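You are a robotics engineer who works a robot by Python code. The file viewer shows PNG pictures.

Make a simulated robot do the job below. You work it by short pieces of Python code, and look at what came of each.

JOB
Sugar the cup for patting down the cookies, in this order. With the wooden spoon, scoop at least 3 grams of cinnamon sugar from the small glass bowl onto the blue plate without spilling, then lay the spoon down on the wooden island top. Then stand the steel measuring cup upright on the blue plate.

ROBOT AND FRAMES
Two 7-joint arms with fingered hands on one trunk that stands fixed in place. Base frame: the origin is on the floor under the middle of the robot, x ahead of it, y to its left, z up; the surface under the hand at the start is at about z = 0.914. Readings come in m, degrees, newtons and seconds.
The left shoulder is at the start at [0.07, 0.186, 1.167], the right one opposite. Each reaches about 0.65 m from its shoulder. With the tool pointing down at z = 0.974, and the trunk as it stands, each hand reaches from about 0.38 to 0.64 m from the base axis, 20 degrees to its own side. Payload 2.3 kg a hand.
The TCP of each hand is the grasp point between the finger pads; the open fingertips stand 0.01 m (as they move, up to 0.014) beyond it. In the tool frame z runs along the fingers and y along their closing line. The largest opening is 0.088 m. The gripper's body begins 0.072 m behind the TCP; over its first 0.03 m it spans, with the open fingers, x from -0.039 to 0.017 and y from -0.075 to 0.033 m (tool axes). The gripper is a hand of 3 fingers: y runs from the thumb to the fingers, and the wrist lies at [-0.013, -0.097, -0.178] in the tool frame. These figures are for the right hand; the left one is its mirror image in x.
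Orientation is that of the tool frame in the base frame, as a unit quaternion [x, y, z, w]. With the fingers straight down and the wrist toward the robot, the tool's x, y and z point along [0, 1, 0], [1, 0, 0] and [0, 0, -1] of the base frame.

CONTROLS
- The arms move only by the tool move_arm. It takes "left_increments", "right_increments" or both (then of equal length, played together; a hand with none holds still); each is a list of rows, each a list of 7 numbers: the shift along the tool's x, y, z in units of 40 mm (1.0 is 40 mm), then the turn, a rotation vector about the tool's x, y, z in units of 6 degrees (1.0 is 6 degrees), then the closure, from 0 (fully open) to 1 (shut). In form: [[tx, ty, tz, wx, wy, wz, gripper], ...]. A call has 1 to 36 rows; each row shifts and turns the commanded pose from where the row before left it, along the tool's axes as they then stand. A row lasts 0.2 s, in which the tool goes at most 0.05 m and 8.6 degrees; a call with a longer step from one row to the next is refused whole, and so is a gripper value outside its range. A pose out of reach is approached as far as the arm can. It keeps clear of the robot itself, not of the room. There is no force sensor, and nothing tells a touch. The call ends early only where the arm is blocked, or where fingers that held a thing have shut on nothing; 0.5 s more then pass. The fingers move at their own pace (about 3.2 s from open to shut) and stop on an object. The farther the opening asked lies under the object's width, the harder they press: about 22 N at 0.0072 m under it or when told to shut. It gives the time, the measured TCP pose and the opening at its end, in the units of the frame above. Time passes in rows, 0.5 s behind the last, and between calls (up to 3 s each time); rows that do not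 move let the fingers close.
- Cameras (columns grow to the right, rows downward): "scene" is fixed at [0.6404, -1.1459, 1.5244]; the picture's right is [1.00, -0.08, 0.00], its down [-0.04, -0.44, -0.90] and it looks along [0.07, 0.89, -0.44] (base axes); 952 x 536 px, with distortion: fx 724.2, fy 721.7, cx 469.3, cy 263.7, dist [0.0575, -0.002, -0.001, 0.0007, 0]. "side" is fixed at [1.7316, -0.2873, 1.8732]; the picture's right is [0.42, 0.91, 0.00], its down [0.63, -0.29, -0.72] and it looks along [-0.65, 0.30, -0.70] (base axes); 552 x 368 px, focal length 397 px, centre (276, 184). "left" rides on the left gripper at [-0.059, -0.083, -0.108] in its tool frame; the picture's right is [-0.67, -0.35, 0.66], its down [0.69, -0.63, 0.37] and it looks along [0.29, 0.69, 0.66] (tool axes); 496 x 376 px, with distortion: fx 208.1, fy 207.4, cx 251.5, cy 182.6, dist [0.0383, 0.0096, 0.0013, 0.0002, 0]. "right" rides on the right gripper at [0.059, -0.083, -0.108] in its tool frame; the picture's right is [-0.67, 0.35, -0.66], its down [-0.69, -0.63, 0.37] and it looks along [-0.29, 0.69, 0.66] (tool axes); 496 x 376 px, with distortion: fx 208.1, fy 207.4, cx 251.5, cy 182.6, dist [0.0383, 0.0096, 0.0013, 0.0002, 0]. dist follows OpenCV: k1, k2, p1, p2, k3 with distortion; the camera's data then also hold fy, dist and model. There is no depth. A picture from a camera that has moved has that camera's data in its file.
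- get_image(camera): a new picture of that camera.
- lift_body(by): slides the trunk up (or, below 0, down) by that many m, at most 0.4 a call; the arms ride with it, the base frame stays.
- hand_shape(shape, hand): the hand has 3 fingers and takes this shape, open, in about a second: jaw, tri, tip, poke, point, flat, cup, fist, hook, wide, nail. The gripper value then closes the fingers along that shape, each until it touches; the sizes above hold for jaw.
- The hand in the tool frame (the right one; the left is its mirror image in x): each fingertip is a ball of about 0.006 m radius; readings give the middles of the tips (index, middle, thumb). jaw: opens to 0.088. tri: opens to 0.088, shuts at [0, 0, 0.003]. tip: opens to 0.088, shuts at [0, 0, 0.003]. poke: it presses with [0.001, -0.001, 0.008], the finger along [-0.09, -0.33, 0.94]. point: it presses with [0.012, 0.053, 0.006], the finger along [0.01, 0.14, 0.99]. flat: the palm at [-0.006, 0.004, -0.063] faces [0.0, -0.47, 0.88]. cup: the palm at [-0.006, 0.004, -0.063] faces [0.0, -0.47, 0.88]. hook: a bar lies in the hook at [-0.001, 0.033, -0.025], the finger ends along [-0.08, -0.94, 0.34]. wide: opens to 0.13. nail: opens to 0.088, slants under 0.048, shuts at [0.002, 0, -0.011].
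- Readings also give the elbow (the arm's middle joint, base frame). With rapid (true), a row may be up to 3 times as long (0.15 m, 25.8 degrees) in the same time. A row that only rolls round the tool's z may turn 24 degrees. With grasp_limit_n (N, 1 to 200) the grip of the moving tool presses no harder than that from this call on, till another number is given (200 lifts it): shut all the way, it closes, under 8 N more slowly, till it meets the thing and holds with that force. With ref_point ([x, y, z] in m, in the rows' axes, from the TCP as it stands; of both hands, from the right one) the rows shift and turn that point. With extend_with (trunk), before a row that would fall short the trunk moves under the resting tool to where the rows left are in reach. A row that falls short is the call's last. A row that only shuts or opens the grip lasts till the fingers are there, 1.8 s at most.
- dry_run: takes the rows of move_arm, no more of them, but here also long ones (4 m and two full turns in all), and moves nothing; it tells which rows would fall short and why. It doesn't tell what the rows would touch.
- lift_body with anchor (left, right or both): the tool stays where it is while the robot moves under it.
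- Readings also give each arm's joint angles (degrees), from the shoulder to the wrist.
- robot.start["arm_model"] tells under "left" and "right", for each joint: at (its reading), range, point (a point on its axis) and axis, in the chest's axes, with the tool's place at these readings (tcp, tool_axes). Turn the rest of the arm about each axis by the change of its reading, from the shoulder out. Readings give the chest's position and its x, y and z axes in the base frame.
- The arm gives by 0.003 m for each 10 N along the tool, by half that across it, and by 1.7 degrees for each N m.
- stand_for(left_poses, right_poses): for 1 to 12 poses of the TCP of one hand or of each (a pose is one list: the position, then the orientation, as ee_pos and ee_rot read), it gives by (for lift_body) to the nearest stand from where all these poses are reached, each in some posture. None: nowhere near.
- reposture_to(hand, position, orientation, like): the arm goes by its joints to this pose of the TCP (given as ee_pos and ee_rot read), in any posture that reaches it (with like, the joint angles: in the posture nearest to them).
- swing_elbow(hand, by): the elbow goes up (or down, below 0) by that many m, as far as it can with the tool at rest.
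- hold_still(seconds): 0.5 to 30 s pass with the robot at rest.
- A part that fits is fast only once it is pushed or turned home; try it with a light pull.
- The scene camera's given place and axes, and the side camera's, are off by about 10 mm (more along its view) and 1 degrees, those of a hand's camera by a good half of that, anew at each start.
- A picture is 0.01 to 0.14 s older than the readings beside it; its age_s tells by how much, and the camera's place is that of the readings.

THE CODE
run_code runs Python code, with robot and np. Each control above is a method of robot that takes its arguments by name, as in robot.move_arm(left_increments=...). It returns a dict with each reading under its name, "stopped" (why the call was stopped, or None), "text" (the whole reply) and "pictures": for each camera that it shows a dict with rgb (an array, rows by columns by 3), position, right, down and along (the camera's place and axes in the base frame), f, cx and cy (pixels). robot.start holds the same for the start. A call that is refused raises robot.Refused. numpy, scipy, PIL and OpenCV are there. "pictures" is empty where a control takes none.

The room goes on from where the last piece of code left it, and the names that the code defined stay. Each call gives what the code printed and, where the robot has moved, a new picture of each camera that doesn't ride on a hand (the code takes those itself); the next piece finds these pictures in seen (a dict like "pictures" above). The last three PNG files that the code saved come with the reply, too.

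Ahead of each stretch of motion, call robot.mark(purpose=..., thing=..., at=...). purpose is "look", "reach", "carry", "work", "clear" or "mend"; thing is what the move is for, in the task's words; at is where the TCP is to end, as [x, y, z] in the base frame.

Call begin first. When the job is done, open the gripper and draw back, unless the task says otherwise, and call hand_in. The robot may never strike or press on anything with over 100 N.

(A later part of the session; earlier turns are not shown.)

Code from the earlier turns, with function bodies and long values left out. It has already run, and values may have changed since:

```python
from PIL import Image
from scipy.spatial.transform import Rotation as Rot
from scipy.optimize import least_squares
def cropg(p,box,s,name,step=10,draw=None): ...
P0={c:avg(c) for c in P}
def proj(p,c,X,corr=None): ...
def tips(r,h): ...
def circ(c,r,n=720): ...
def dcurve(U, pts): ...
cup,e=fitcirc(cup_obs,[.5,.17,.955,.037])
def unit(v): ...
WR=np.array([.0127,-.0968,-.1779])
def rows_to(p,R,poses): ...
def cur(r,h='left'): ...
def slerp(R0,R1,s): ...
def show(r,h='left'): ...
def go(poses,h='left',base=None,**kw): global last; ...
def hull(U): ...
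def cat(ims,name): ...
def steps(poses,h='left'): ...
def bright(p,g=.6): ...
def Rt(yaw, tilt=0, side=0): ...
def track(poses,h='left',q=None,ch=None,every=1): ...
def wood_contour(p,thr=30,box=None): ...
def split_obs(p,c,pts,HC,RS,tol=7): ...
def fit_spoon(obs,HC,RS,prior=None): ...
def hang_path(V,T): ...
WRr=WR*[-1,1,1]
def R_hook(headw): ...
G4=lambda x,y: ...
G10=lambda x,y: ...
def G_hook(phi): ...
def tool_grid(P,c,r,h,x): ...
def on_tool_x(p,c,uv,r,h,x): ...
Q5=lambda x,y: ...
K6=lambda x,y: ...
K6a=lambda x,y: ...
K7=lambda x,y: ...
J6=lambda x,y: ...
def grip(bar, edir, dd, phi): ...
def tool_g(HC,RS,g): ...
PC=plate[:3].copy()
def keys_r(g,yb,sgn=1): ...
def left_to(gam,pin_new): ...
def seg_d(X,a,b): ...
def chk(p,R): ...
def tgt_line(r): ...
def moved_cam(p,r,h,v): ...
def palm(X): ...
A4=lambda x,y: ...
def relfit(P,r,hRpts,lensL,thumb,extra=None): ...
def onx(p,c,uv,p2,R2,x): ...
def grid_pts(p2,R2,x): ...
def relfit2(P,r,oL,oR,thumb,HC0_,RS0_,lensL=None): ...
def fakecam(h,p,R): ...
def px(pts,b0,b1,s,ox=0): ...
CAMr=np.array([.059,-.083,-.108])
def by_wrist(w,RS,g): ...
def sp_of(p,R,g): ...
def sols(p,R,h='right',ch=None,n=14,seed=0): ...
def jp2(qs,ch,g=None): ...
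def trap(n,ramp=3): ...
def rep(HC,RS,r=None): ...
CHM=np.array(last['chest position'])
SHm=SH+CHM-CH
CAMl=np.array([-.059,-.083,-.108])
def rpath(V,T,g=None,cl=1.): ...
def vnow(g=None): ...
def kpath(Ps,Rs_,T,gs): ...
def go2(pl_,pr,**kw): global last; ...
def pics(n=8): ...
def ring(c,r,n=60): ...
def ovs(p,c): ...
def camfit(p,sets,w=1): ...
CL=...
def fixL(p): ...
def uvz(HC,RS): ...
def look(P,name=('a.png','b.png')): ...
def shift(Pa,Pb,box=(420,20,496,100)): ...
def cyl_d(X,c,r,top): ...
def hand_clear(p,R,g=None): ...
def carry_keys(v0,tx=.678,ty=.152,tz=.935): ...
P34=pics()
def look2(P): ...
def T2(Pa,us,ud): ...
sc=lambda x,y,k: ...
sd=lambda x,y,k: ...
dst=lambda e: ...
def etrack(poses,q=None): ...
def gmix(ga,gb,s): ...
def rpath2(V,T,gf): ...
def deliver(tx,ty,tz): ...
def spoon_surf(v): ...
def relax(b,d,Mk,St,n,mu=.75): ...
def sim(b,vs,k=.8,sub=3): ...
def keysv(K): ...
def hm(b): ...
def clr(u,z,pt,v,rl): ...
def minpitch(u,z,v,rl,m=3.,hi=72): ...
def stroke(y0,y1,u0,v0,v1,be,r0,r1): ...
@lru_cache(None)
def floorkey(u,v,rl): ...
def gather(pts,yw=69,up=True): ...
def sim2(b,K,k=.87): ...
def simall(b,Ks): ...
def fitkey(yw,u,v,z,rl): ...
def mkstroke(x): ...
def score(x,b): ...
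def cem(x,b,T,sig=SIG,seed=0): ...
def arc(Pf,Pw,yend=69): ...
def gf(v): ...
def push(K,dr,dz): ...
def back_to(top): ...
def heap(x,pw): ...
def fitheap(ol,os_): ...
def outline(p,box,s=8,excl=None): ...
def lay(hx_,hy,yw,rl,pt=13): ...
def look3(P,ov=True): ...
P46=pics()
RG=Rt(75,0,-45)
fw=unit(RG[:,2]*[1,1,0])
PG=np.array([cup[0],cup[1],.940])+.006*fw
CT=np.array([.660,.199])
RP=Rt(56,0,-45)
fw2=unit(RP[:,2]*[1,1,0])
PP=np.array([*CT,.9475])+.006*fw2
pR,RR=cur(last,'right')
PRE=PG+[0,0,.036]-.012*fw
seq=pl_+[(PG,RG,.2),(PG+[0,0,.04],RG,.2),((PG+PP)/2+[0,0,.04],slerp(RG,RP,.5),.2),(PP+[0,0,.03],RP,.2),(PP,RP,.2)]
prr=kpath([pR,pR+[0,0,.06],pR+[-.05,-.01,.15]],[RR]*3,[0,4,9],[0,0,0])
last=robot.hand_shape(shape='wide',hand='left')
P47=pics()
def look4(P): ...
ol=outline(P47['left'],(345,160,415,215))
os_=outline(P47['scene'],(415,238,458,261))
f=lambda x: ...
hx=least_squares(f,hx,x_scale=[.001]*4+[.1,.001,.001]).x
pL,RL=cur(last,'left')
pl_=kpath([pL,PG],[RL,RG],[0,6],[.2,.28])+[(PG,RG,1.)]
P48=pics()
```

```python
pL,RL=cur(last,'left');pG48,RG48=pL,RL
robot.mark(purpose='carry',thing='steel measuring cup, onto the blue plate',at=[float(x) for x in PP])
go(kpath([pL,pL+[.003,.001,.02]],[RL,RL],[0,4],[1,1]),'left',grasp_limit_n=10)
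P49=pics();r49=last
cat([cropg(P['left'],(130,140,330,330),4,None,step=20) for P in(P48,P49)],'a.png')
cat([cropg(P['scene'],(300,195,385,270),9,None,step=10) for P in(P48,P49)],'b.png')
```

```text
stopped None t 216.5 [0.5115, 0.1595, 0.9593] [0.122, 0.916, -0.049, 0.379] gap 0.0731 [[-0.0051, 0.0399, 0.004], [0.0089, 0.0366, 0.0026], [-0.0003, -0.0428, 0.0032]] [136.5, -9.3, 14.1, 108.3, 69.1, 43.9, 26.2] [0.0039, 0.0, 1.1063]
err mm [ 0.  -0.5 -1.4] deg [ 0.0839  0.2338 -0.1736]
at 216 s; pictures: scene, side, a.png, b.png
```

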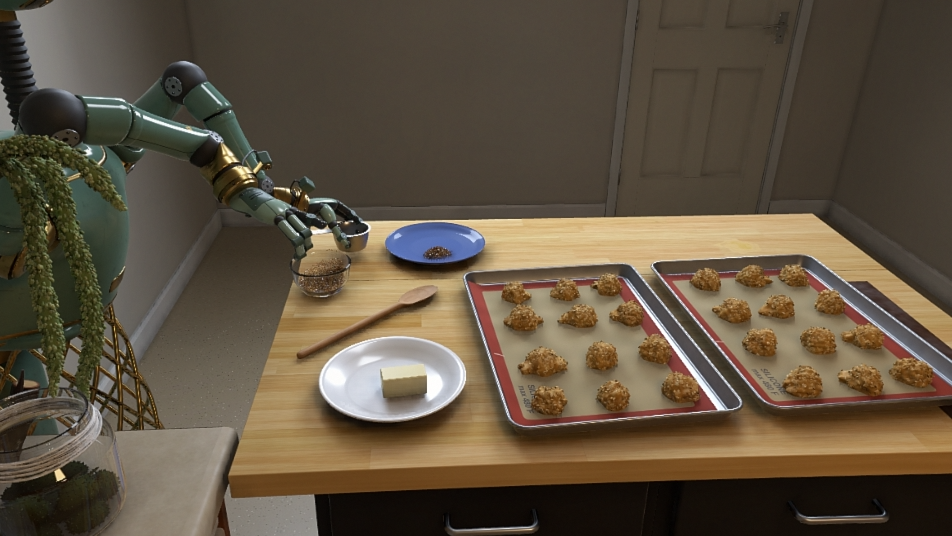

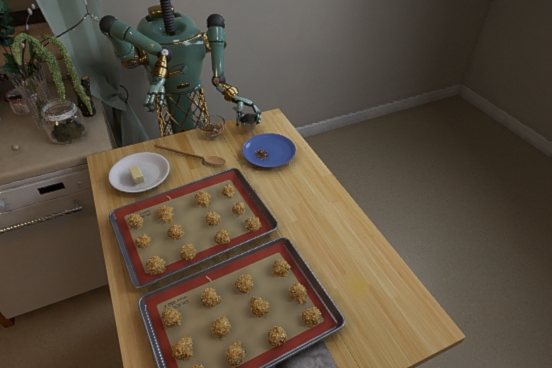

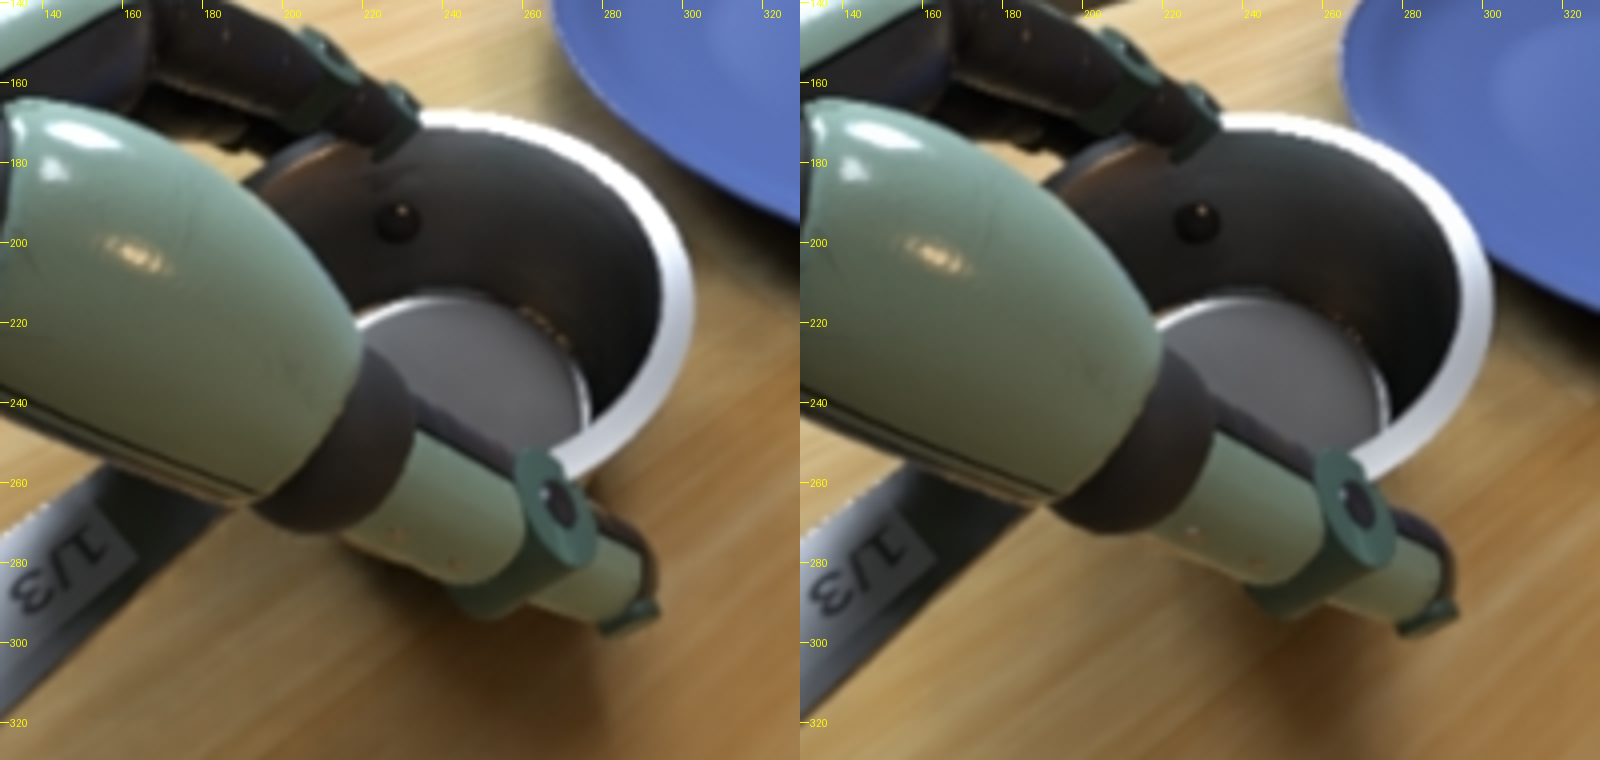

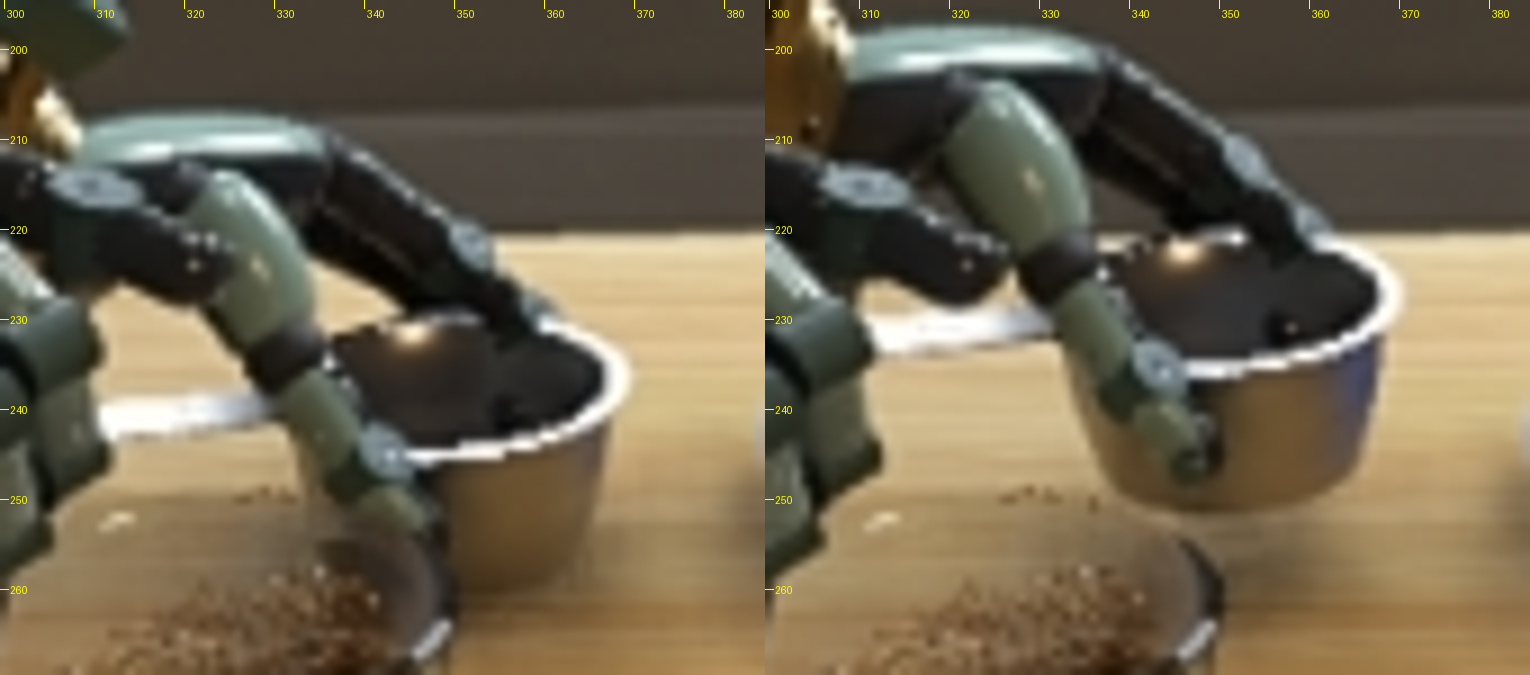

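```python
cb=RG48.T@(np.array([.5035,.1612,.9147])-pG48)   # middle of the cup's bottom in the tool frame
Rz=lambda a:Rot.from_euler('Z',a,degrees=True).as_matrix()
CT=np.array([.661,.1975])
def cpose(x,y,z,a): R=Rz(a)@RG48;return np.array([x,y,z])-R@cb,R
pL,RL=cur(last,'left')
ks=[(pL,RL),cpose(.53,.168,.950,-3),cpose(.635,.194,.950,-16),cpose(*CT,.932,-19),cpose(*CT,.9222,-19)]
pl_=kpath([k[0] for k in ks],[k[1] for k in ks],[0,4,10,15,19],[1]*5);print(steps(pl_,'left'))
hp=heap(hx,1.5);print('gap to heap foot mm',(np.linalg.norm(hp[:,:2]-CT,axis=1).min()-.029)*1e3,'cup edge from plate middle',np.linalg.norm(CT-PC[:2])+.029)
go(pl_,'left',grasp_limit_n=10)
P50=pics();r50=last
cropg(P50['left'],(0,0,496,376),3,'a.png',step=20,draw=ovs(P50['left'],'left')[2:])
cat([cropg(P['left'],(130,140,330,330),4,None,step=20) for P in(P49,P50)],'b.png')
cat([cropg(P50['scene'],(375,195,495,275),9,None,step=10,draw=[(proj(P50['scene'],'scene',ring([*CT,.9222+.0396],.039,40)),(255,0,0))]),cropg(P50['side'],(235,115,305,175),11,None,step=10,draw=[(proj(P50['side'],'side',ring([*CT,.9222+.0396],.039,30)),(255,0,0))])],'c.png')
```

```text
(array([ 3.4,  8. ,  9.6,  9.1, 12.9, 19.2, 22.2, 22.1, 18.7, 12.2,  7.9,  7.9,  7.4,  6.1,  4. ,  3.2,  3.2,  2.5,  1. ]), array([0.3, 0.7, 1. , 1.1, 1.6, 2.3, 2.7, 2.7, 2.3, 1.5, 0.9, 0.8, 0.7, 0.4, 0.2, 0. , 0. , 0. , 0. ]))
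gap to heap foot mm 0.6237863018730833 cup edge from plate middle 0.0500415064209686
stopped None t 220.8 [0.6684, 0.1954, 0.9492] [0.271, 0.882, -0.112, 0.369] gap 0.0707 [[-0.0051, 0.0399, 0.004], [0.0096, 0.0345, 0.0043], [0.0009, -0.0409, 0.0036]] [103.7, 7.1, 17.9, 41.5, 99.3, 18.9, -51.6] [0.0067, 0.0006, 1.1069]
err mm [3.3887 1.608  1.    ] deg [ 0.0894 -0.1946 -0.1903]
at 225 s; pictures: scene, side, a.png, b.png, c.png
```

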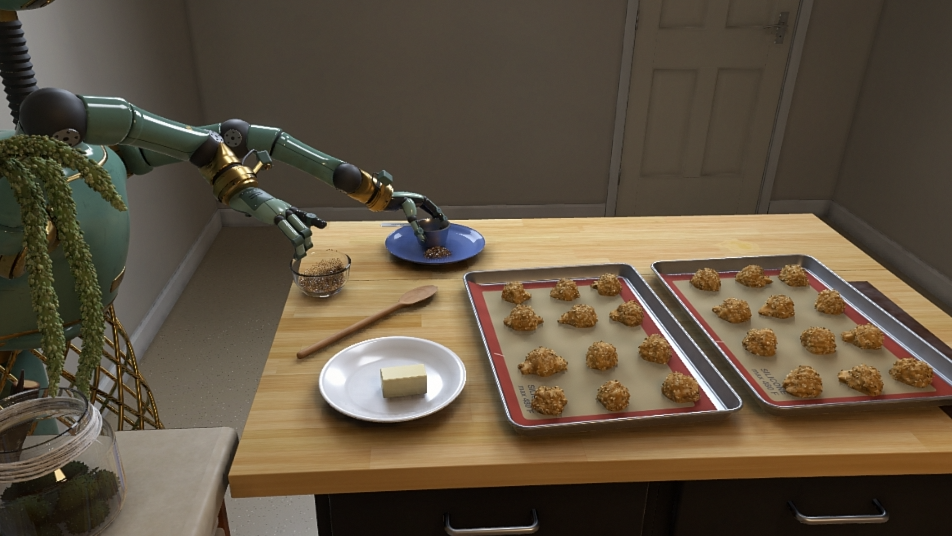

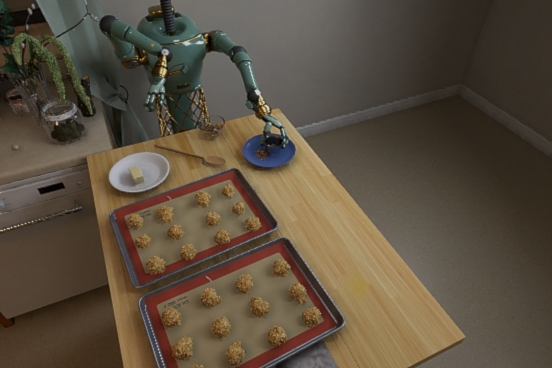

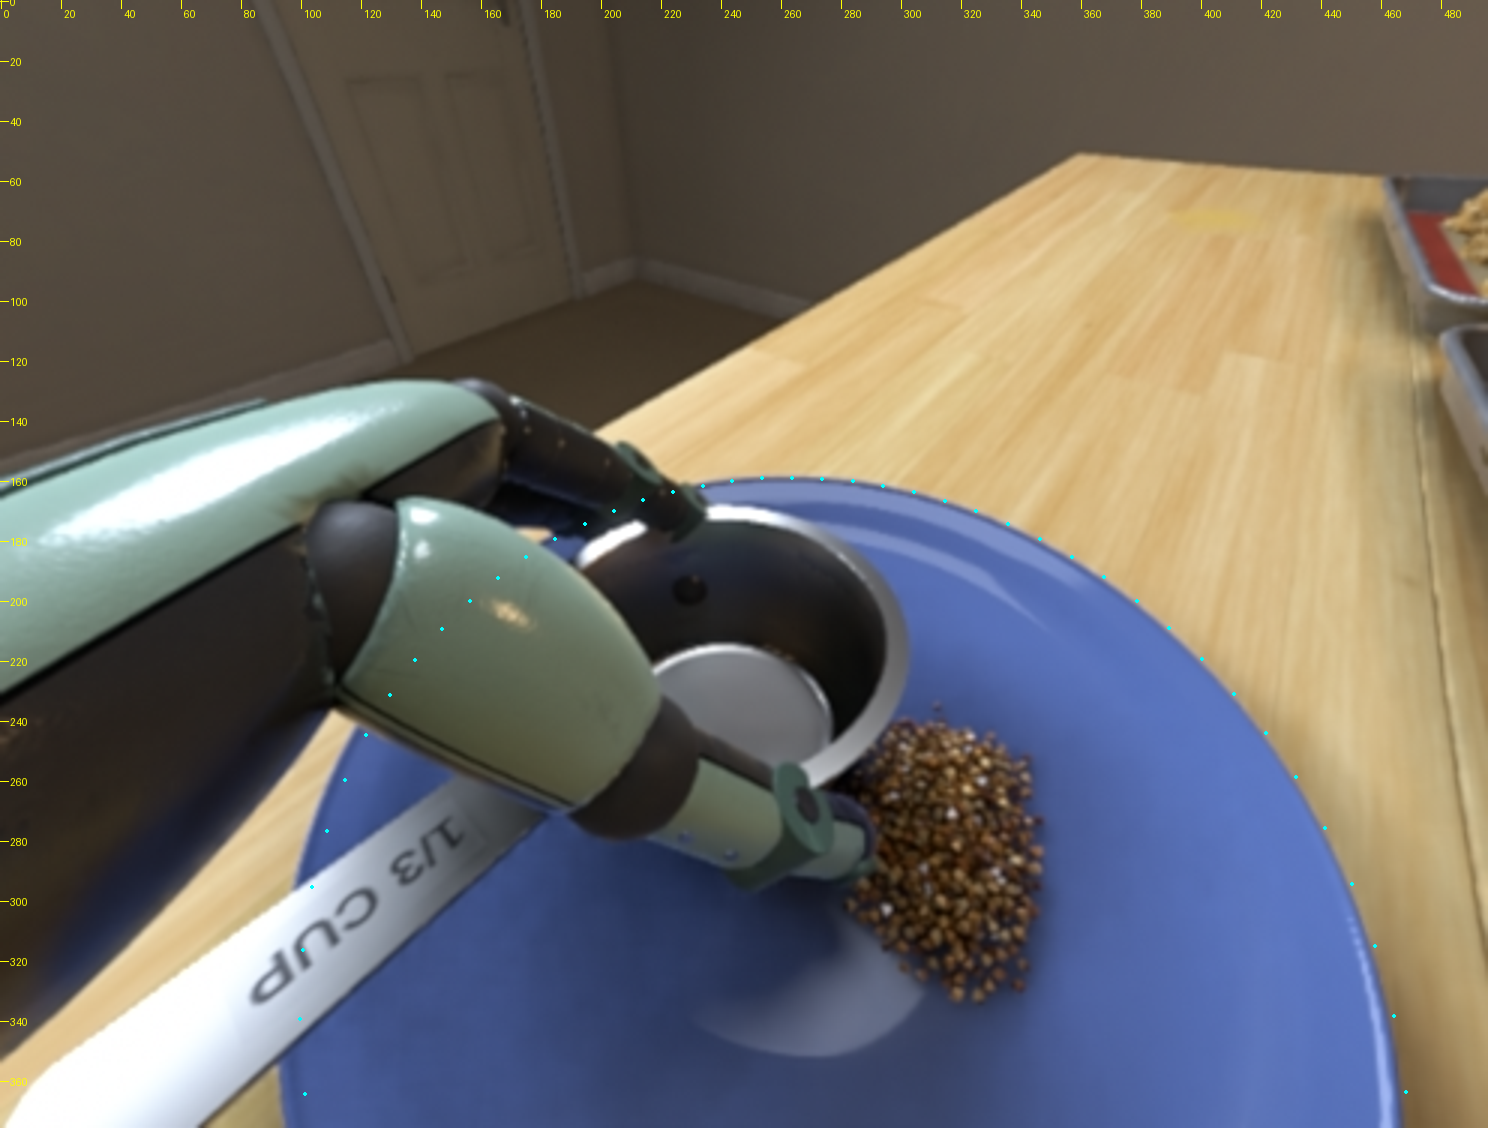

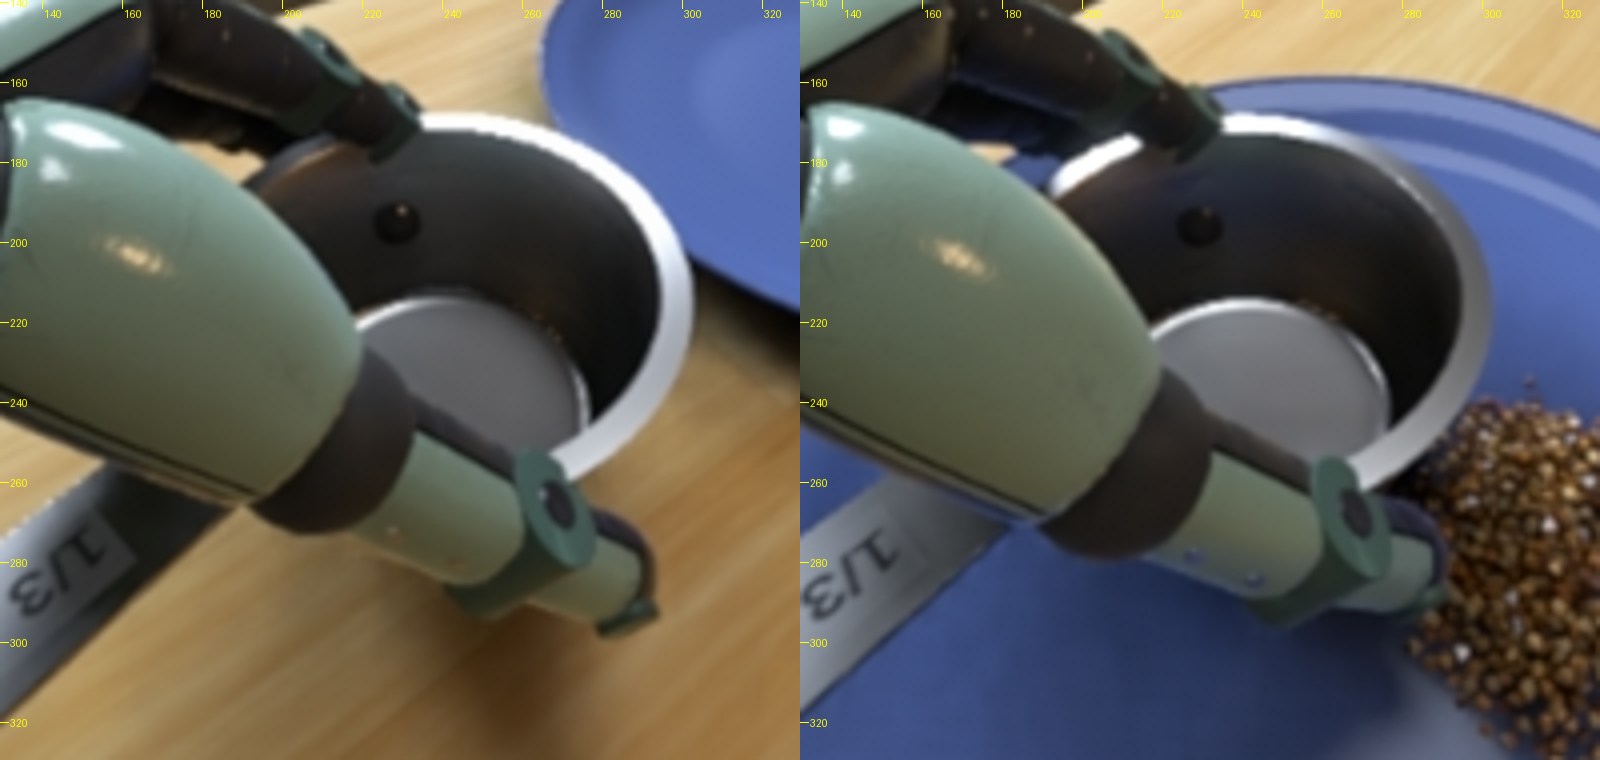

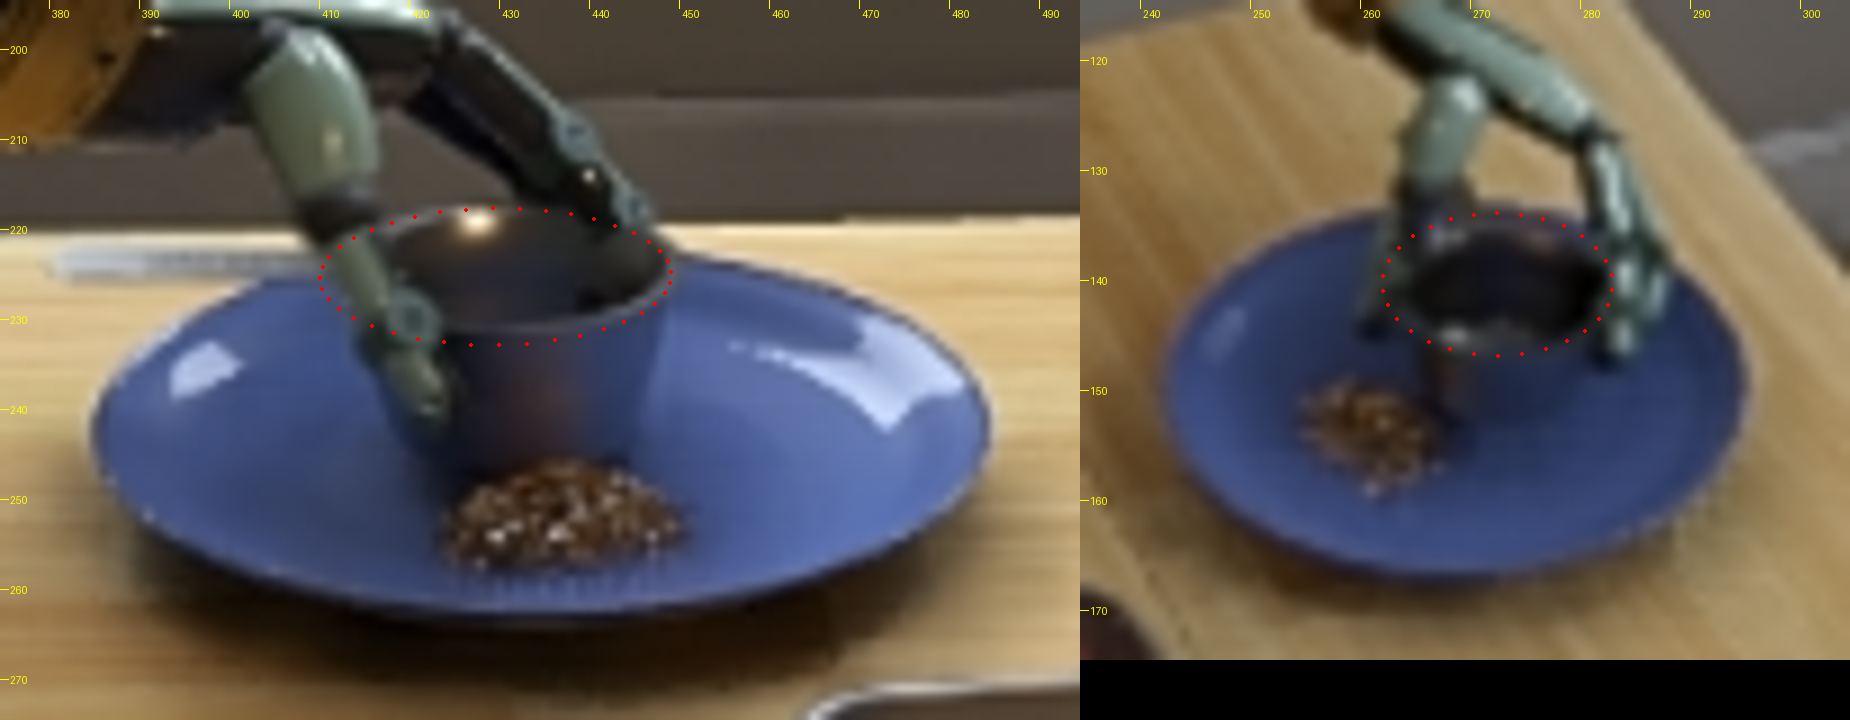

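```python
pL,RL=cur(last,'left');p0_=pL-[0,0,.001];end=pL+[-.15,.03,.13]
robot.mark(purpose='clear',thing='steel measuring cup',at=[float(x) for x in end])
pl_=[(p0_,RL,1.),(p0_,RL,.2)]+kpath([p0_,pL+[-.012,.002,.05],end],[RL]*3,[0,5,13],[.2,.1,0.])
print(steps(pl_,'left'));track(pl_,'left',ch=CHM,every=4)
go(pl_,'left')
P51=pics();r51=last
cropg(P51['left'],(200,130,496,376),5,'a.png',step=20)
cat([cropg(P51['scene'],(375,195,495,275),9,None,step=10,draw=[(proj(P51['scene'],'scene',ring([*CT,.9222+.0396],.039,40)),(255,0,0))]+ovs(P51['scene'],'scene')[2:]),cropg(P51['side'],(235,115,305,175),11,None,step=10,draw=[(proj(P51['side'],'side',ring([*CT,.9222+.0396],.039,30)),(255,0,0))])],'b.png')
d=np.abs(P51['scene']['rgb'].astype(float)-P0['scene']['rgb'].astype(float)).max(2);d2=np.abs(P51['side']['rgb'].astype(float)-P0['side']['rgb'].astype(float)).max(2)
cat([Image.fromarray(np.clip(x*4,0,255).astype(np.uint8)).convert('RGB') for x in(d,d2)],'c.png')
```

```text
(array([ 1. ,  0. ,  3.7,  9.6, 12.9, 13.9, 12.4, 14.4, 21.5, 26.3, 28.3, 27.3, 23.3, 16.2,  6.1]), array([0., 0., 0., 0., 0., 0., 0., 0., 0., 0., 0., 0., 0., 0., 0.]))
0 [100.   7.  23.  35. 103.  21. -60.] 0.0004 [0.6684 0.1954 0.9482] elbow [0.2983 0.2063 1.1244] wrist [0.5013 0.1908 1.0637]
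4 [106.   9.  22.  42. 102.  22. -58.] 0.0001 [0.6635 0.1962 0.974 ] elbow [0.2942 0.2117 1.1501] wrist [0.497  0.1917 1.0897]
8 [125.  11.  14.  65.  95.  20. -44.] 0.0003 [0.6304 0.2025 1.0231] elbow [0.2681 0.2227 1.2172] wrist [0.4641 0.1981 1.139 ]
12 [153.  19.   9. 102.  71.  23. -21.] 0.0001 [0.5385 0.2213 1.0705] elbow [0.1904 0.2555 1.2896] wrist [0.3719 0.2168 1.1862]
14 [158.  20.   8. 108.  70.  24. -21.] 0.0 [0.5184 0.2254 1.0792] elbow [0.1709 0.2624 1.2984] wrist [0.3518 0.2209 1.1949]
stopped None t 230.4 [0.5152, 0.2239, 1.0788] [0.271, 0.882, -0.111, 0.369] gap 0.1287 [[-0.0052, 0.0704, -0.0125], [0.0101, 0.0699, -0.0105], [-0.0006, -0.0696, -0.0131]] [160.7, 14.5, 2.7, 110.1, 65.1, 18.3, -11.6] [0.0057, 0.0004, 1.1076]
err mm [-3.2 -1.5 -0.4] deg [-0.1011  0.0311  0.0423]
at 230 s; pictures: scene, side, a.png, b.png, c.png
```

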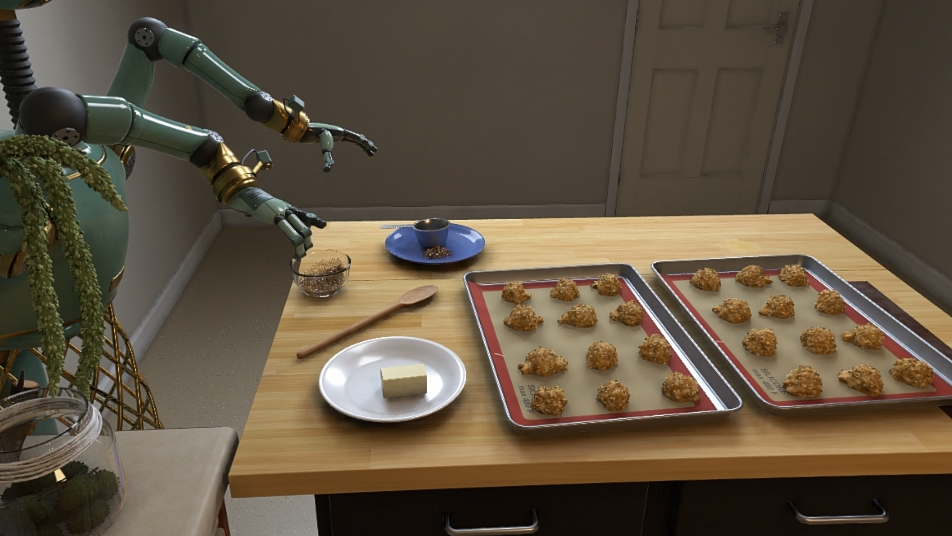

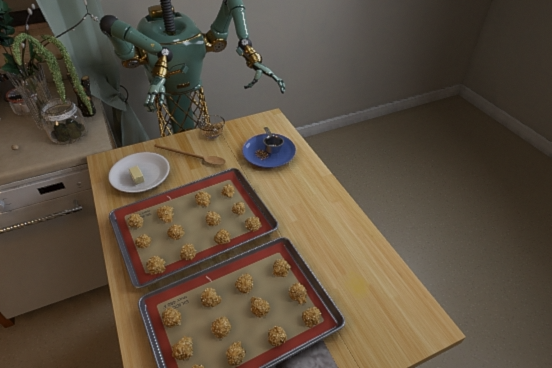

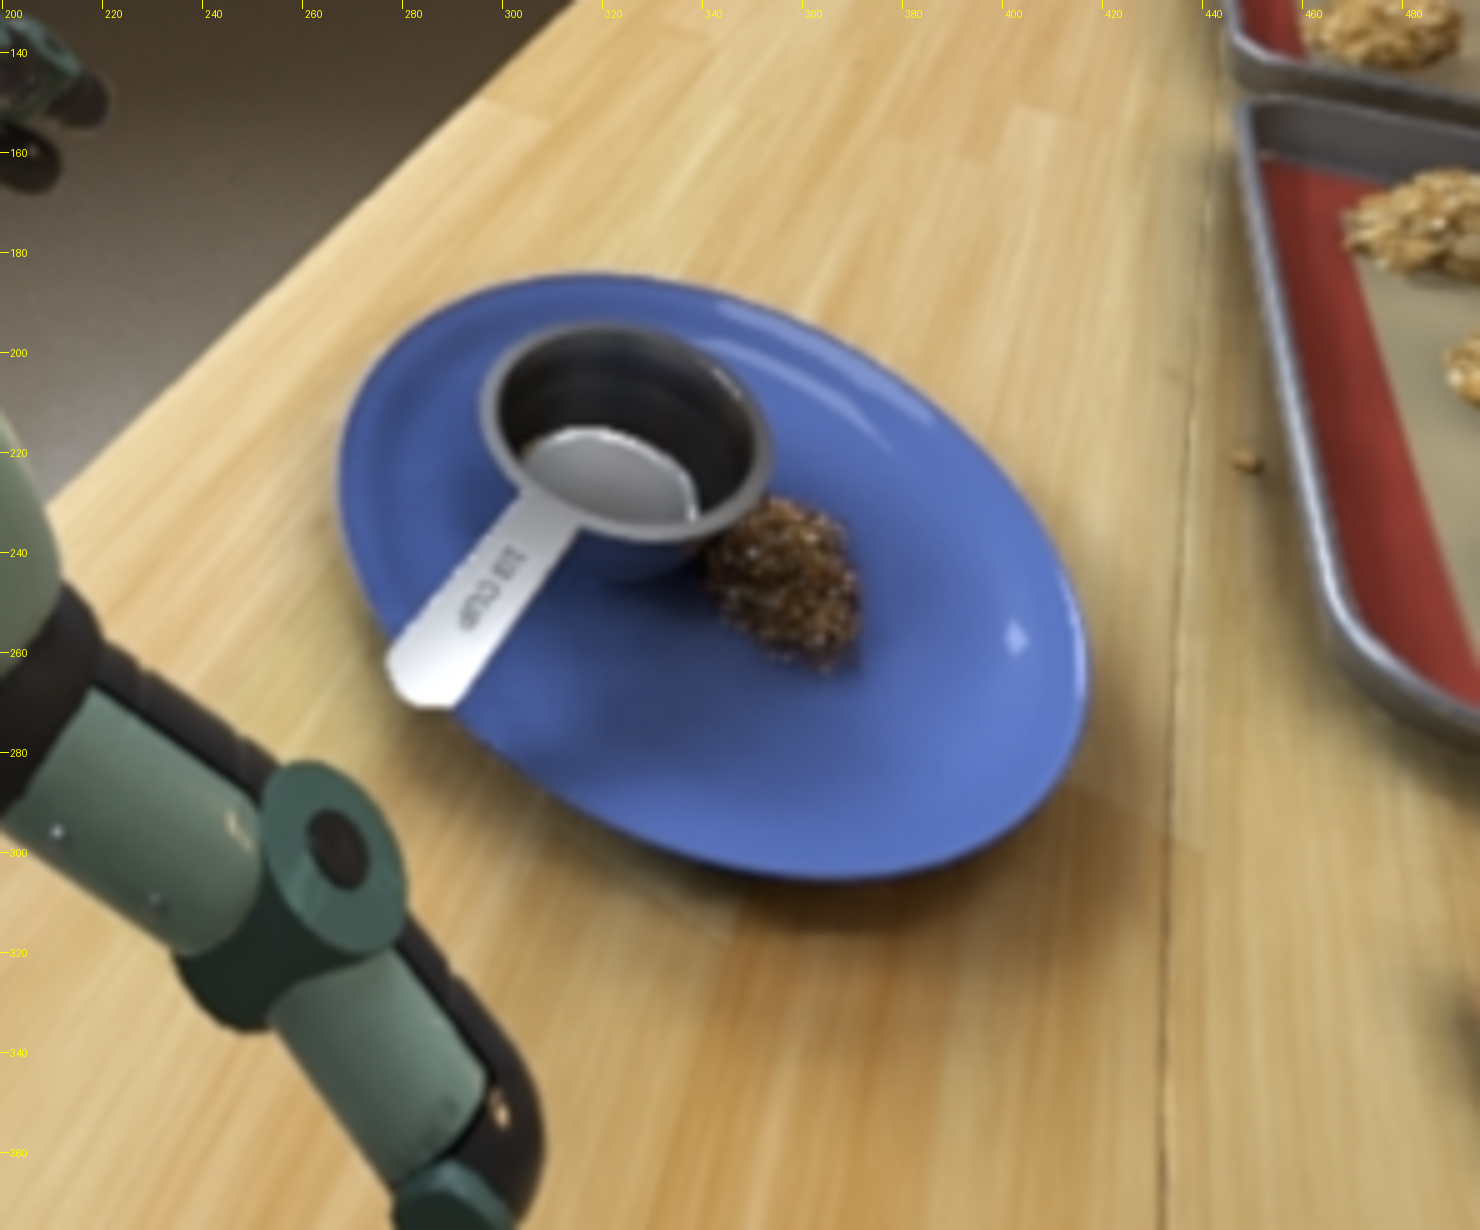

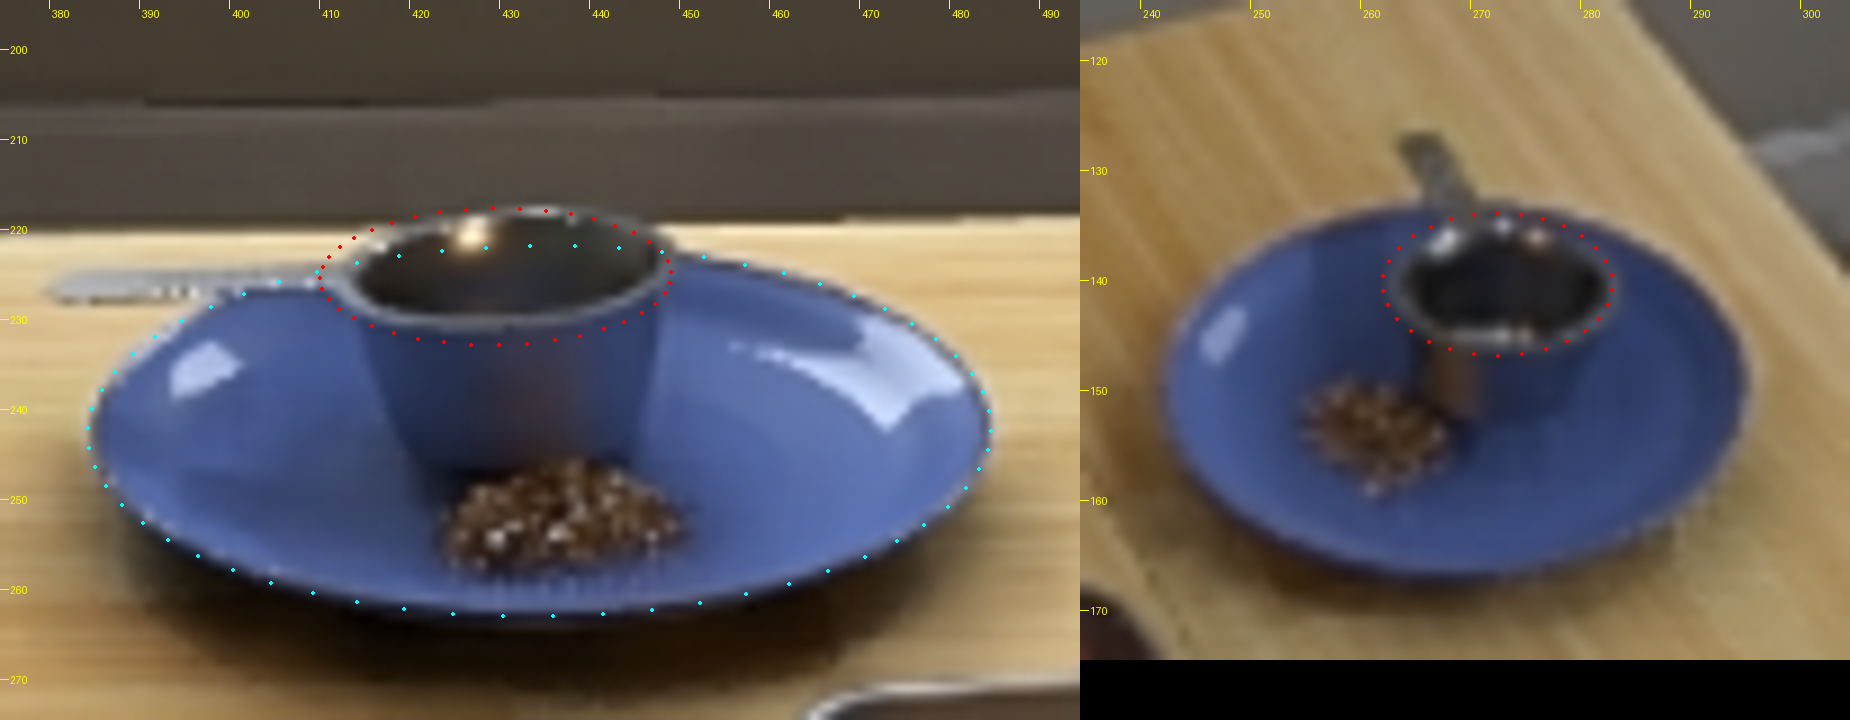

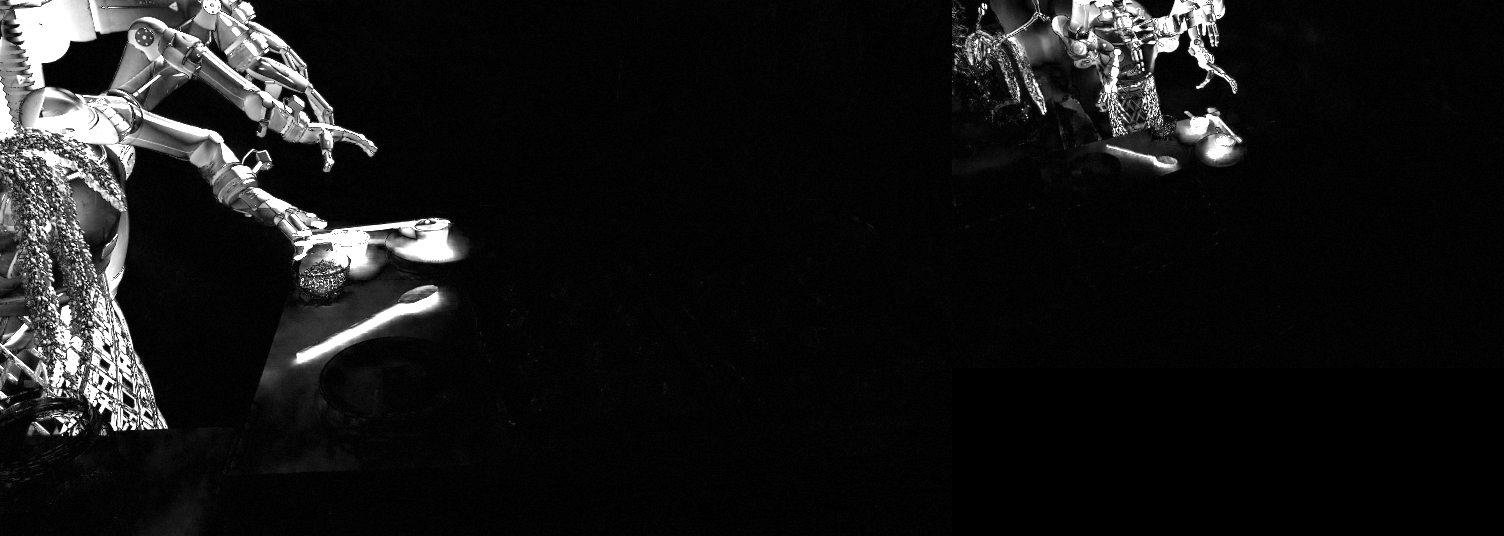

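```python
rl=px([(481,400),(495,365),(540,333),(600,322),(670,335),(735,375),(768,425),(773,465),(755,510),(710,534),(660,541),(600,533),(500,460)],200,130,5)
rs_=px([(330,290),(380,320),(450,331),(520,330),(600,313),(660,280),(676,250),(640,222),(560,207),(480,212),(400,230)],375,195,9)
rp_=px([(336,480),(370,360),(470,292),(600,272),(760,300),(920,395),(1040,520),(1092,680),(1050,800),(950,865),(830,883),(680,857),(540,785),(360,590)],200,130,5)
CF=camfit(P51['left'],[(np.r_[circ(PC,.0995),circ(PC-[0,0,.0015],.1)],rp_)])
def cupm(x):
    R=Rot.from_rotvec([x[3],x[4],0]).as_matrix()@Rz(x[5]);return x[:3]+np.r_[circ([0,0,0],.0386,180),circ([0,0,-.001],.0386,180)]@R.T,x[:3]+R@[.1035,0,0]
f=lambda x:np.r_[dcurve(hull(proj(CF,'left',cupm(x)[0])),rl),dcurve(hull(proj(P51['scene'],'scene',cupm(x)[0])),rs_)]
s=least_squares(f,[.661,.198,.962,0,0,175],x_scale=[.001]*3+[.01,.01,1]);print(s.x,'tilt deg',np.degrees(s.x[3:5]),np.degrees(np.hypot(*s.x[3:5])),'rms',np.sqrt(np.mean(s.fun**2)))
P52=pics(6);print('cup moved px',shift(P51['scene'],P52['scene'],(378,212,452,246)),'plant',shift(P34['scene'],P52['scene'],(10,150,60,200)))
ol=outline(P50['left'],(292,225,360,345))
os_=outline(P52['scene'],(415,243,458,261));print('heap outline vs before, px',np.abs(dcurve(hull(proj(P52['scene'],'scene',heap(hx,1.5))),os_)).mean())
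print(tips(last,'left'),tips(last,'right'),last['left_finger_gap'],last['right_finger_gap'])
cropg(P52['right'],(0,0,496,376),3,'a.png',step=20)
cropg(bright(P52['left'],.6),(290,185,385,275),12,'b.png',step=10)
```

```text
cam [ 1.4293 -0.4    -2.7085 -0.4682 -0.2269 -0.2727] rms 0.43528469348700916
[  0.6617   0.1992   0.9631  -0.0534  -0.0507 197.2093] tilt deg [-3.058  -2.9023] 4.215997018231808 rms 0.31226089422280545
cup moved px [-0.0045 -0.0033] plant [-0.2513  0.0922]
heap outline vs before, px 0.7281562076115706
[[0.5503 0.2851 1.0916]
 [0.5423 0.29   1.0793]
 [0.4688 0.1712 1.0881]] [[ 0.4706 -0.1684  1.0851]
 [ 0.4633 -0.1809  1.0775]
 [ 0.4988 -0.1548  1.1149]] 0.1287 0.0397
at 230 s; pictures: a.png, b.png
```

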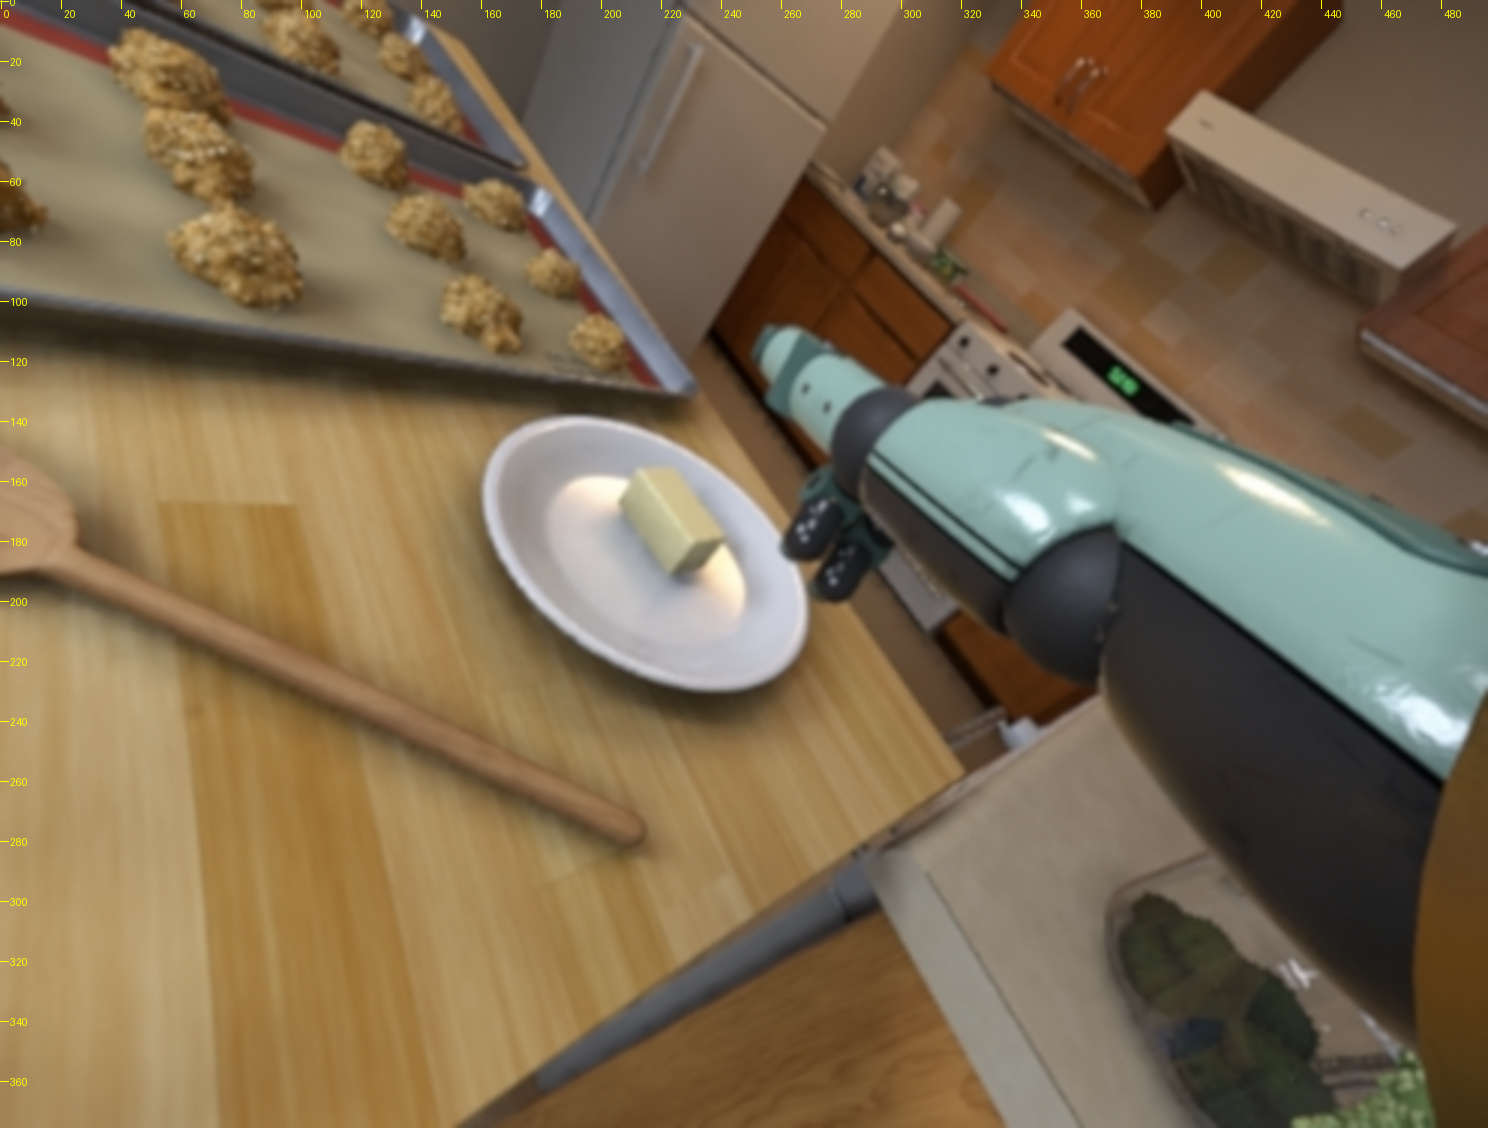

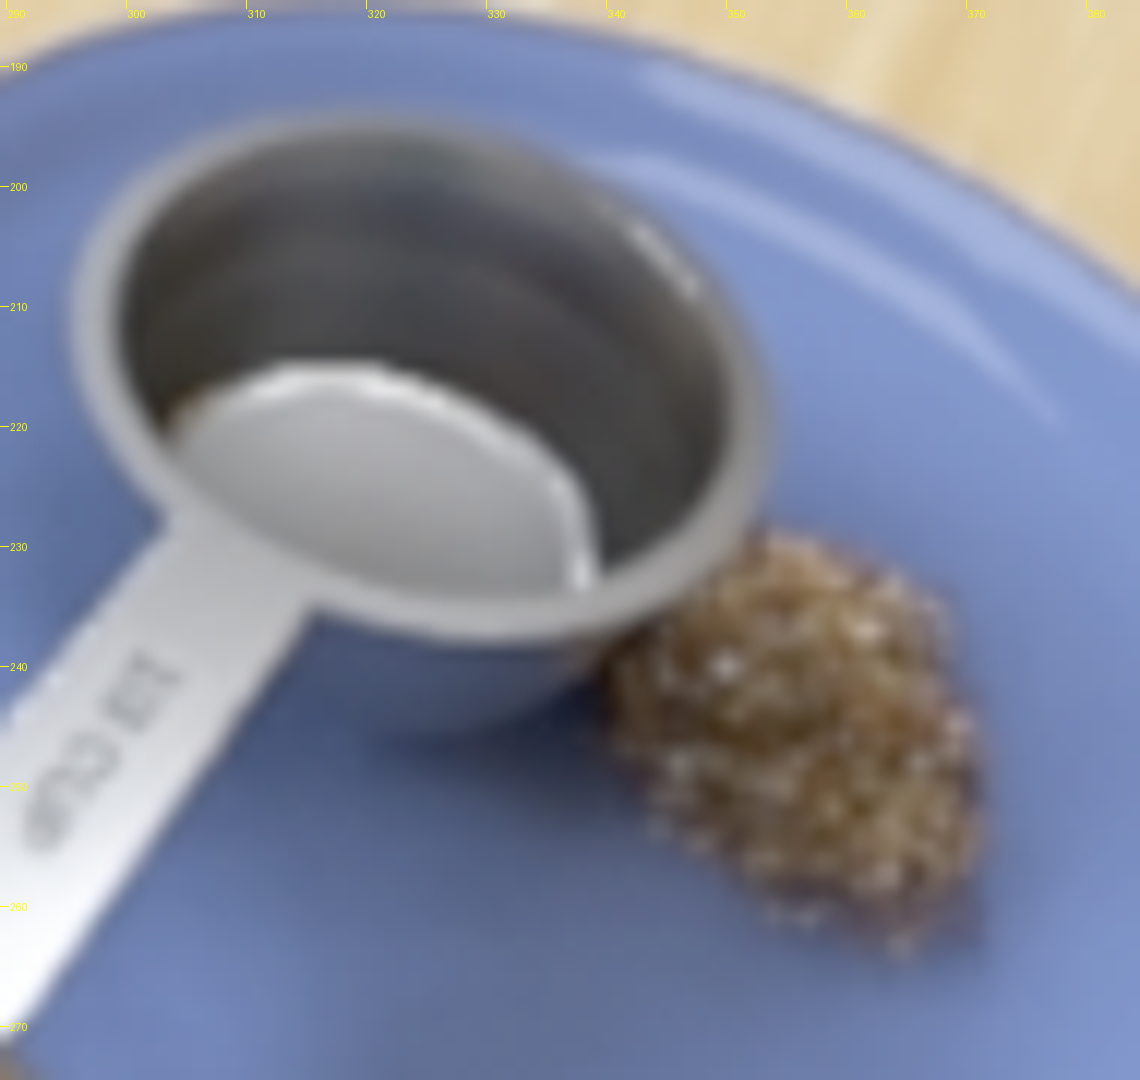

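Request:
hand_in()

```text
Handed in.
```

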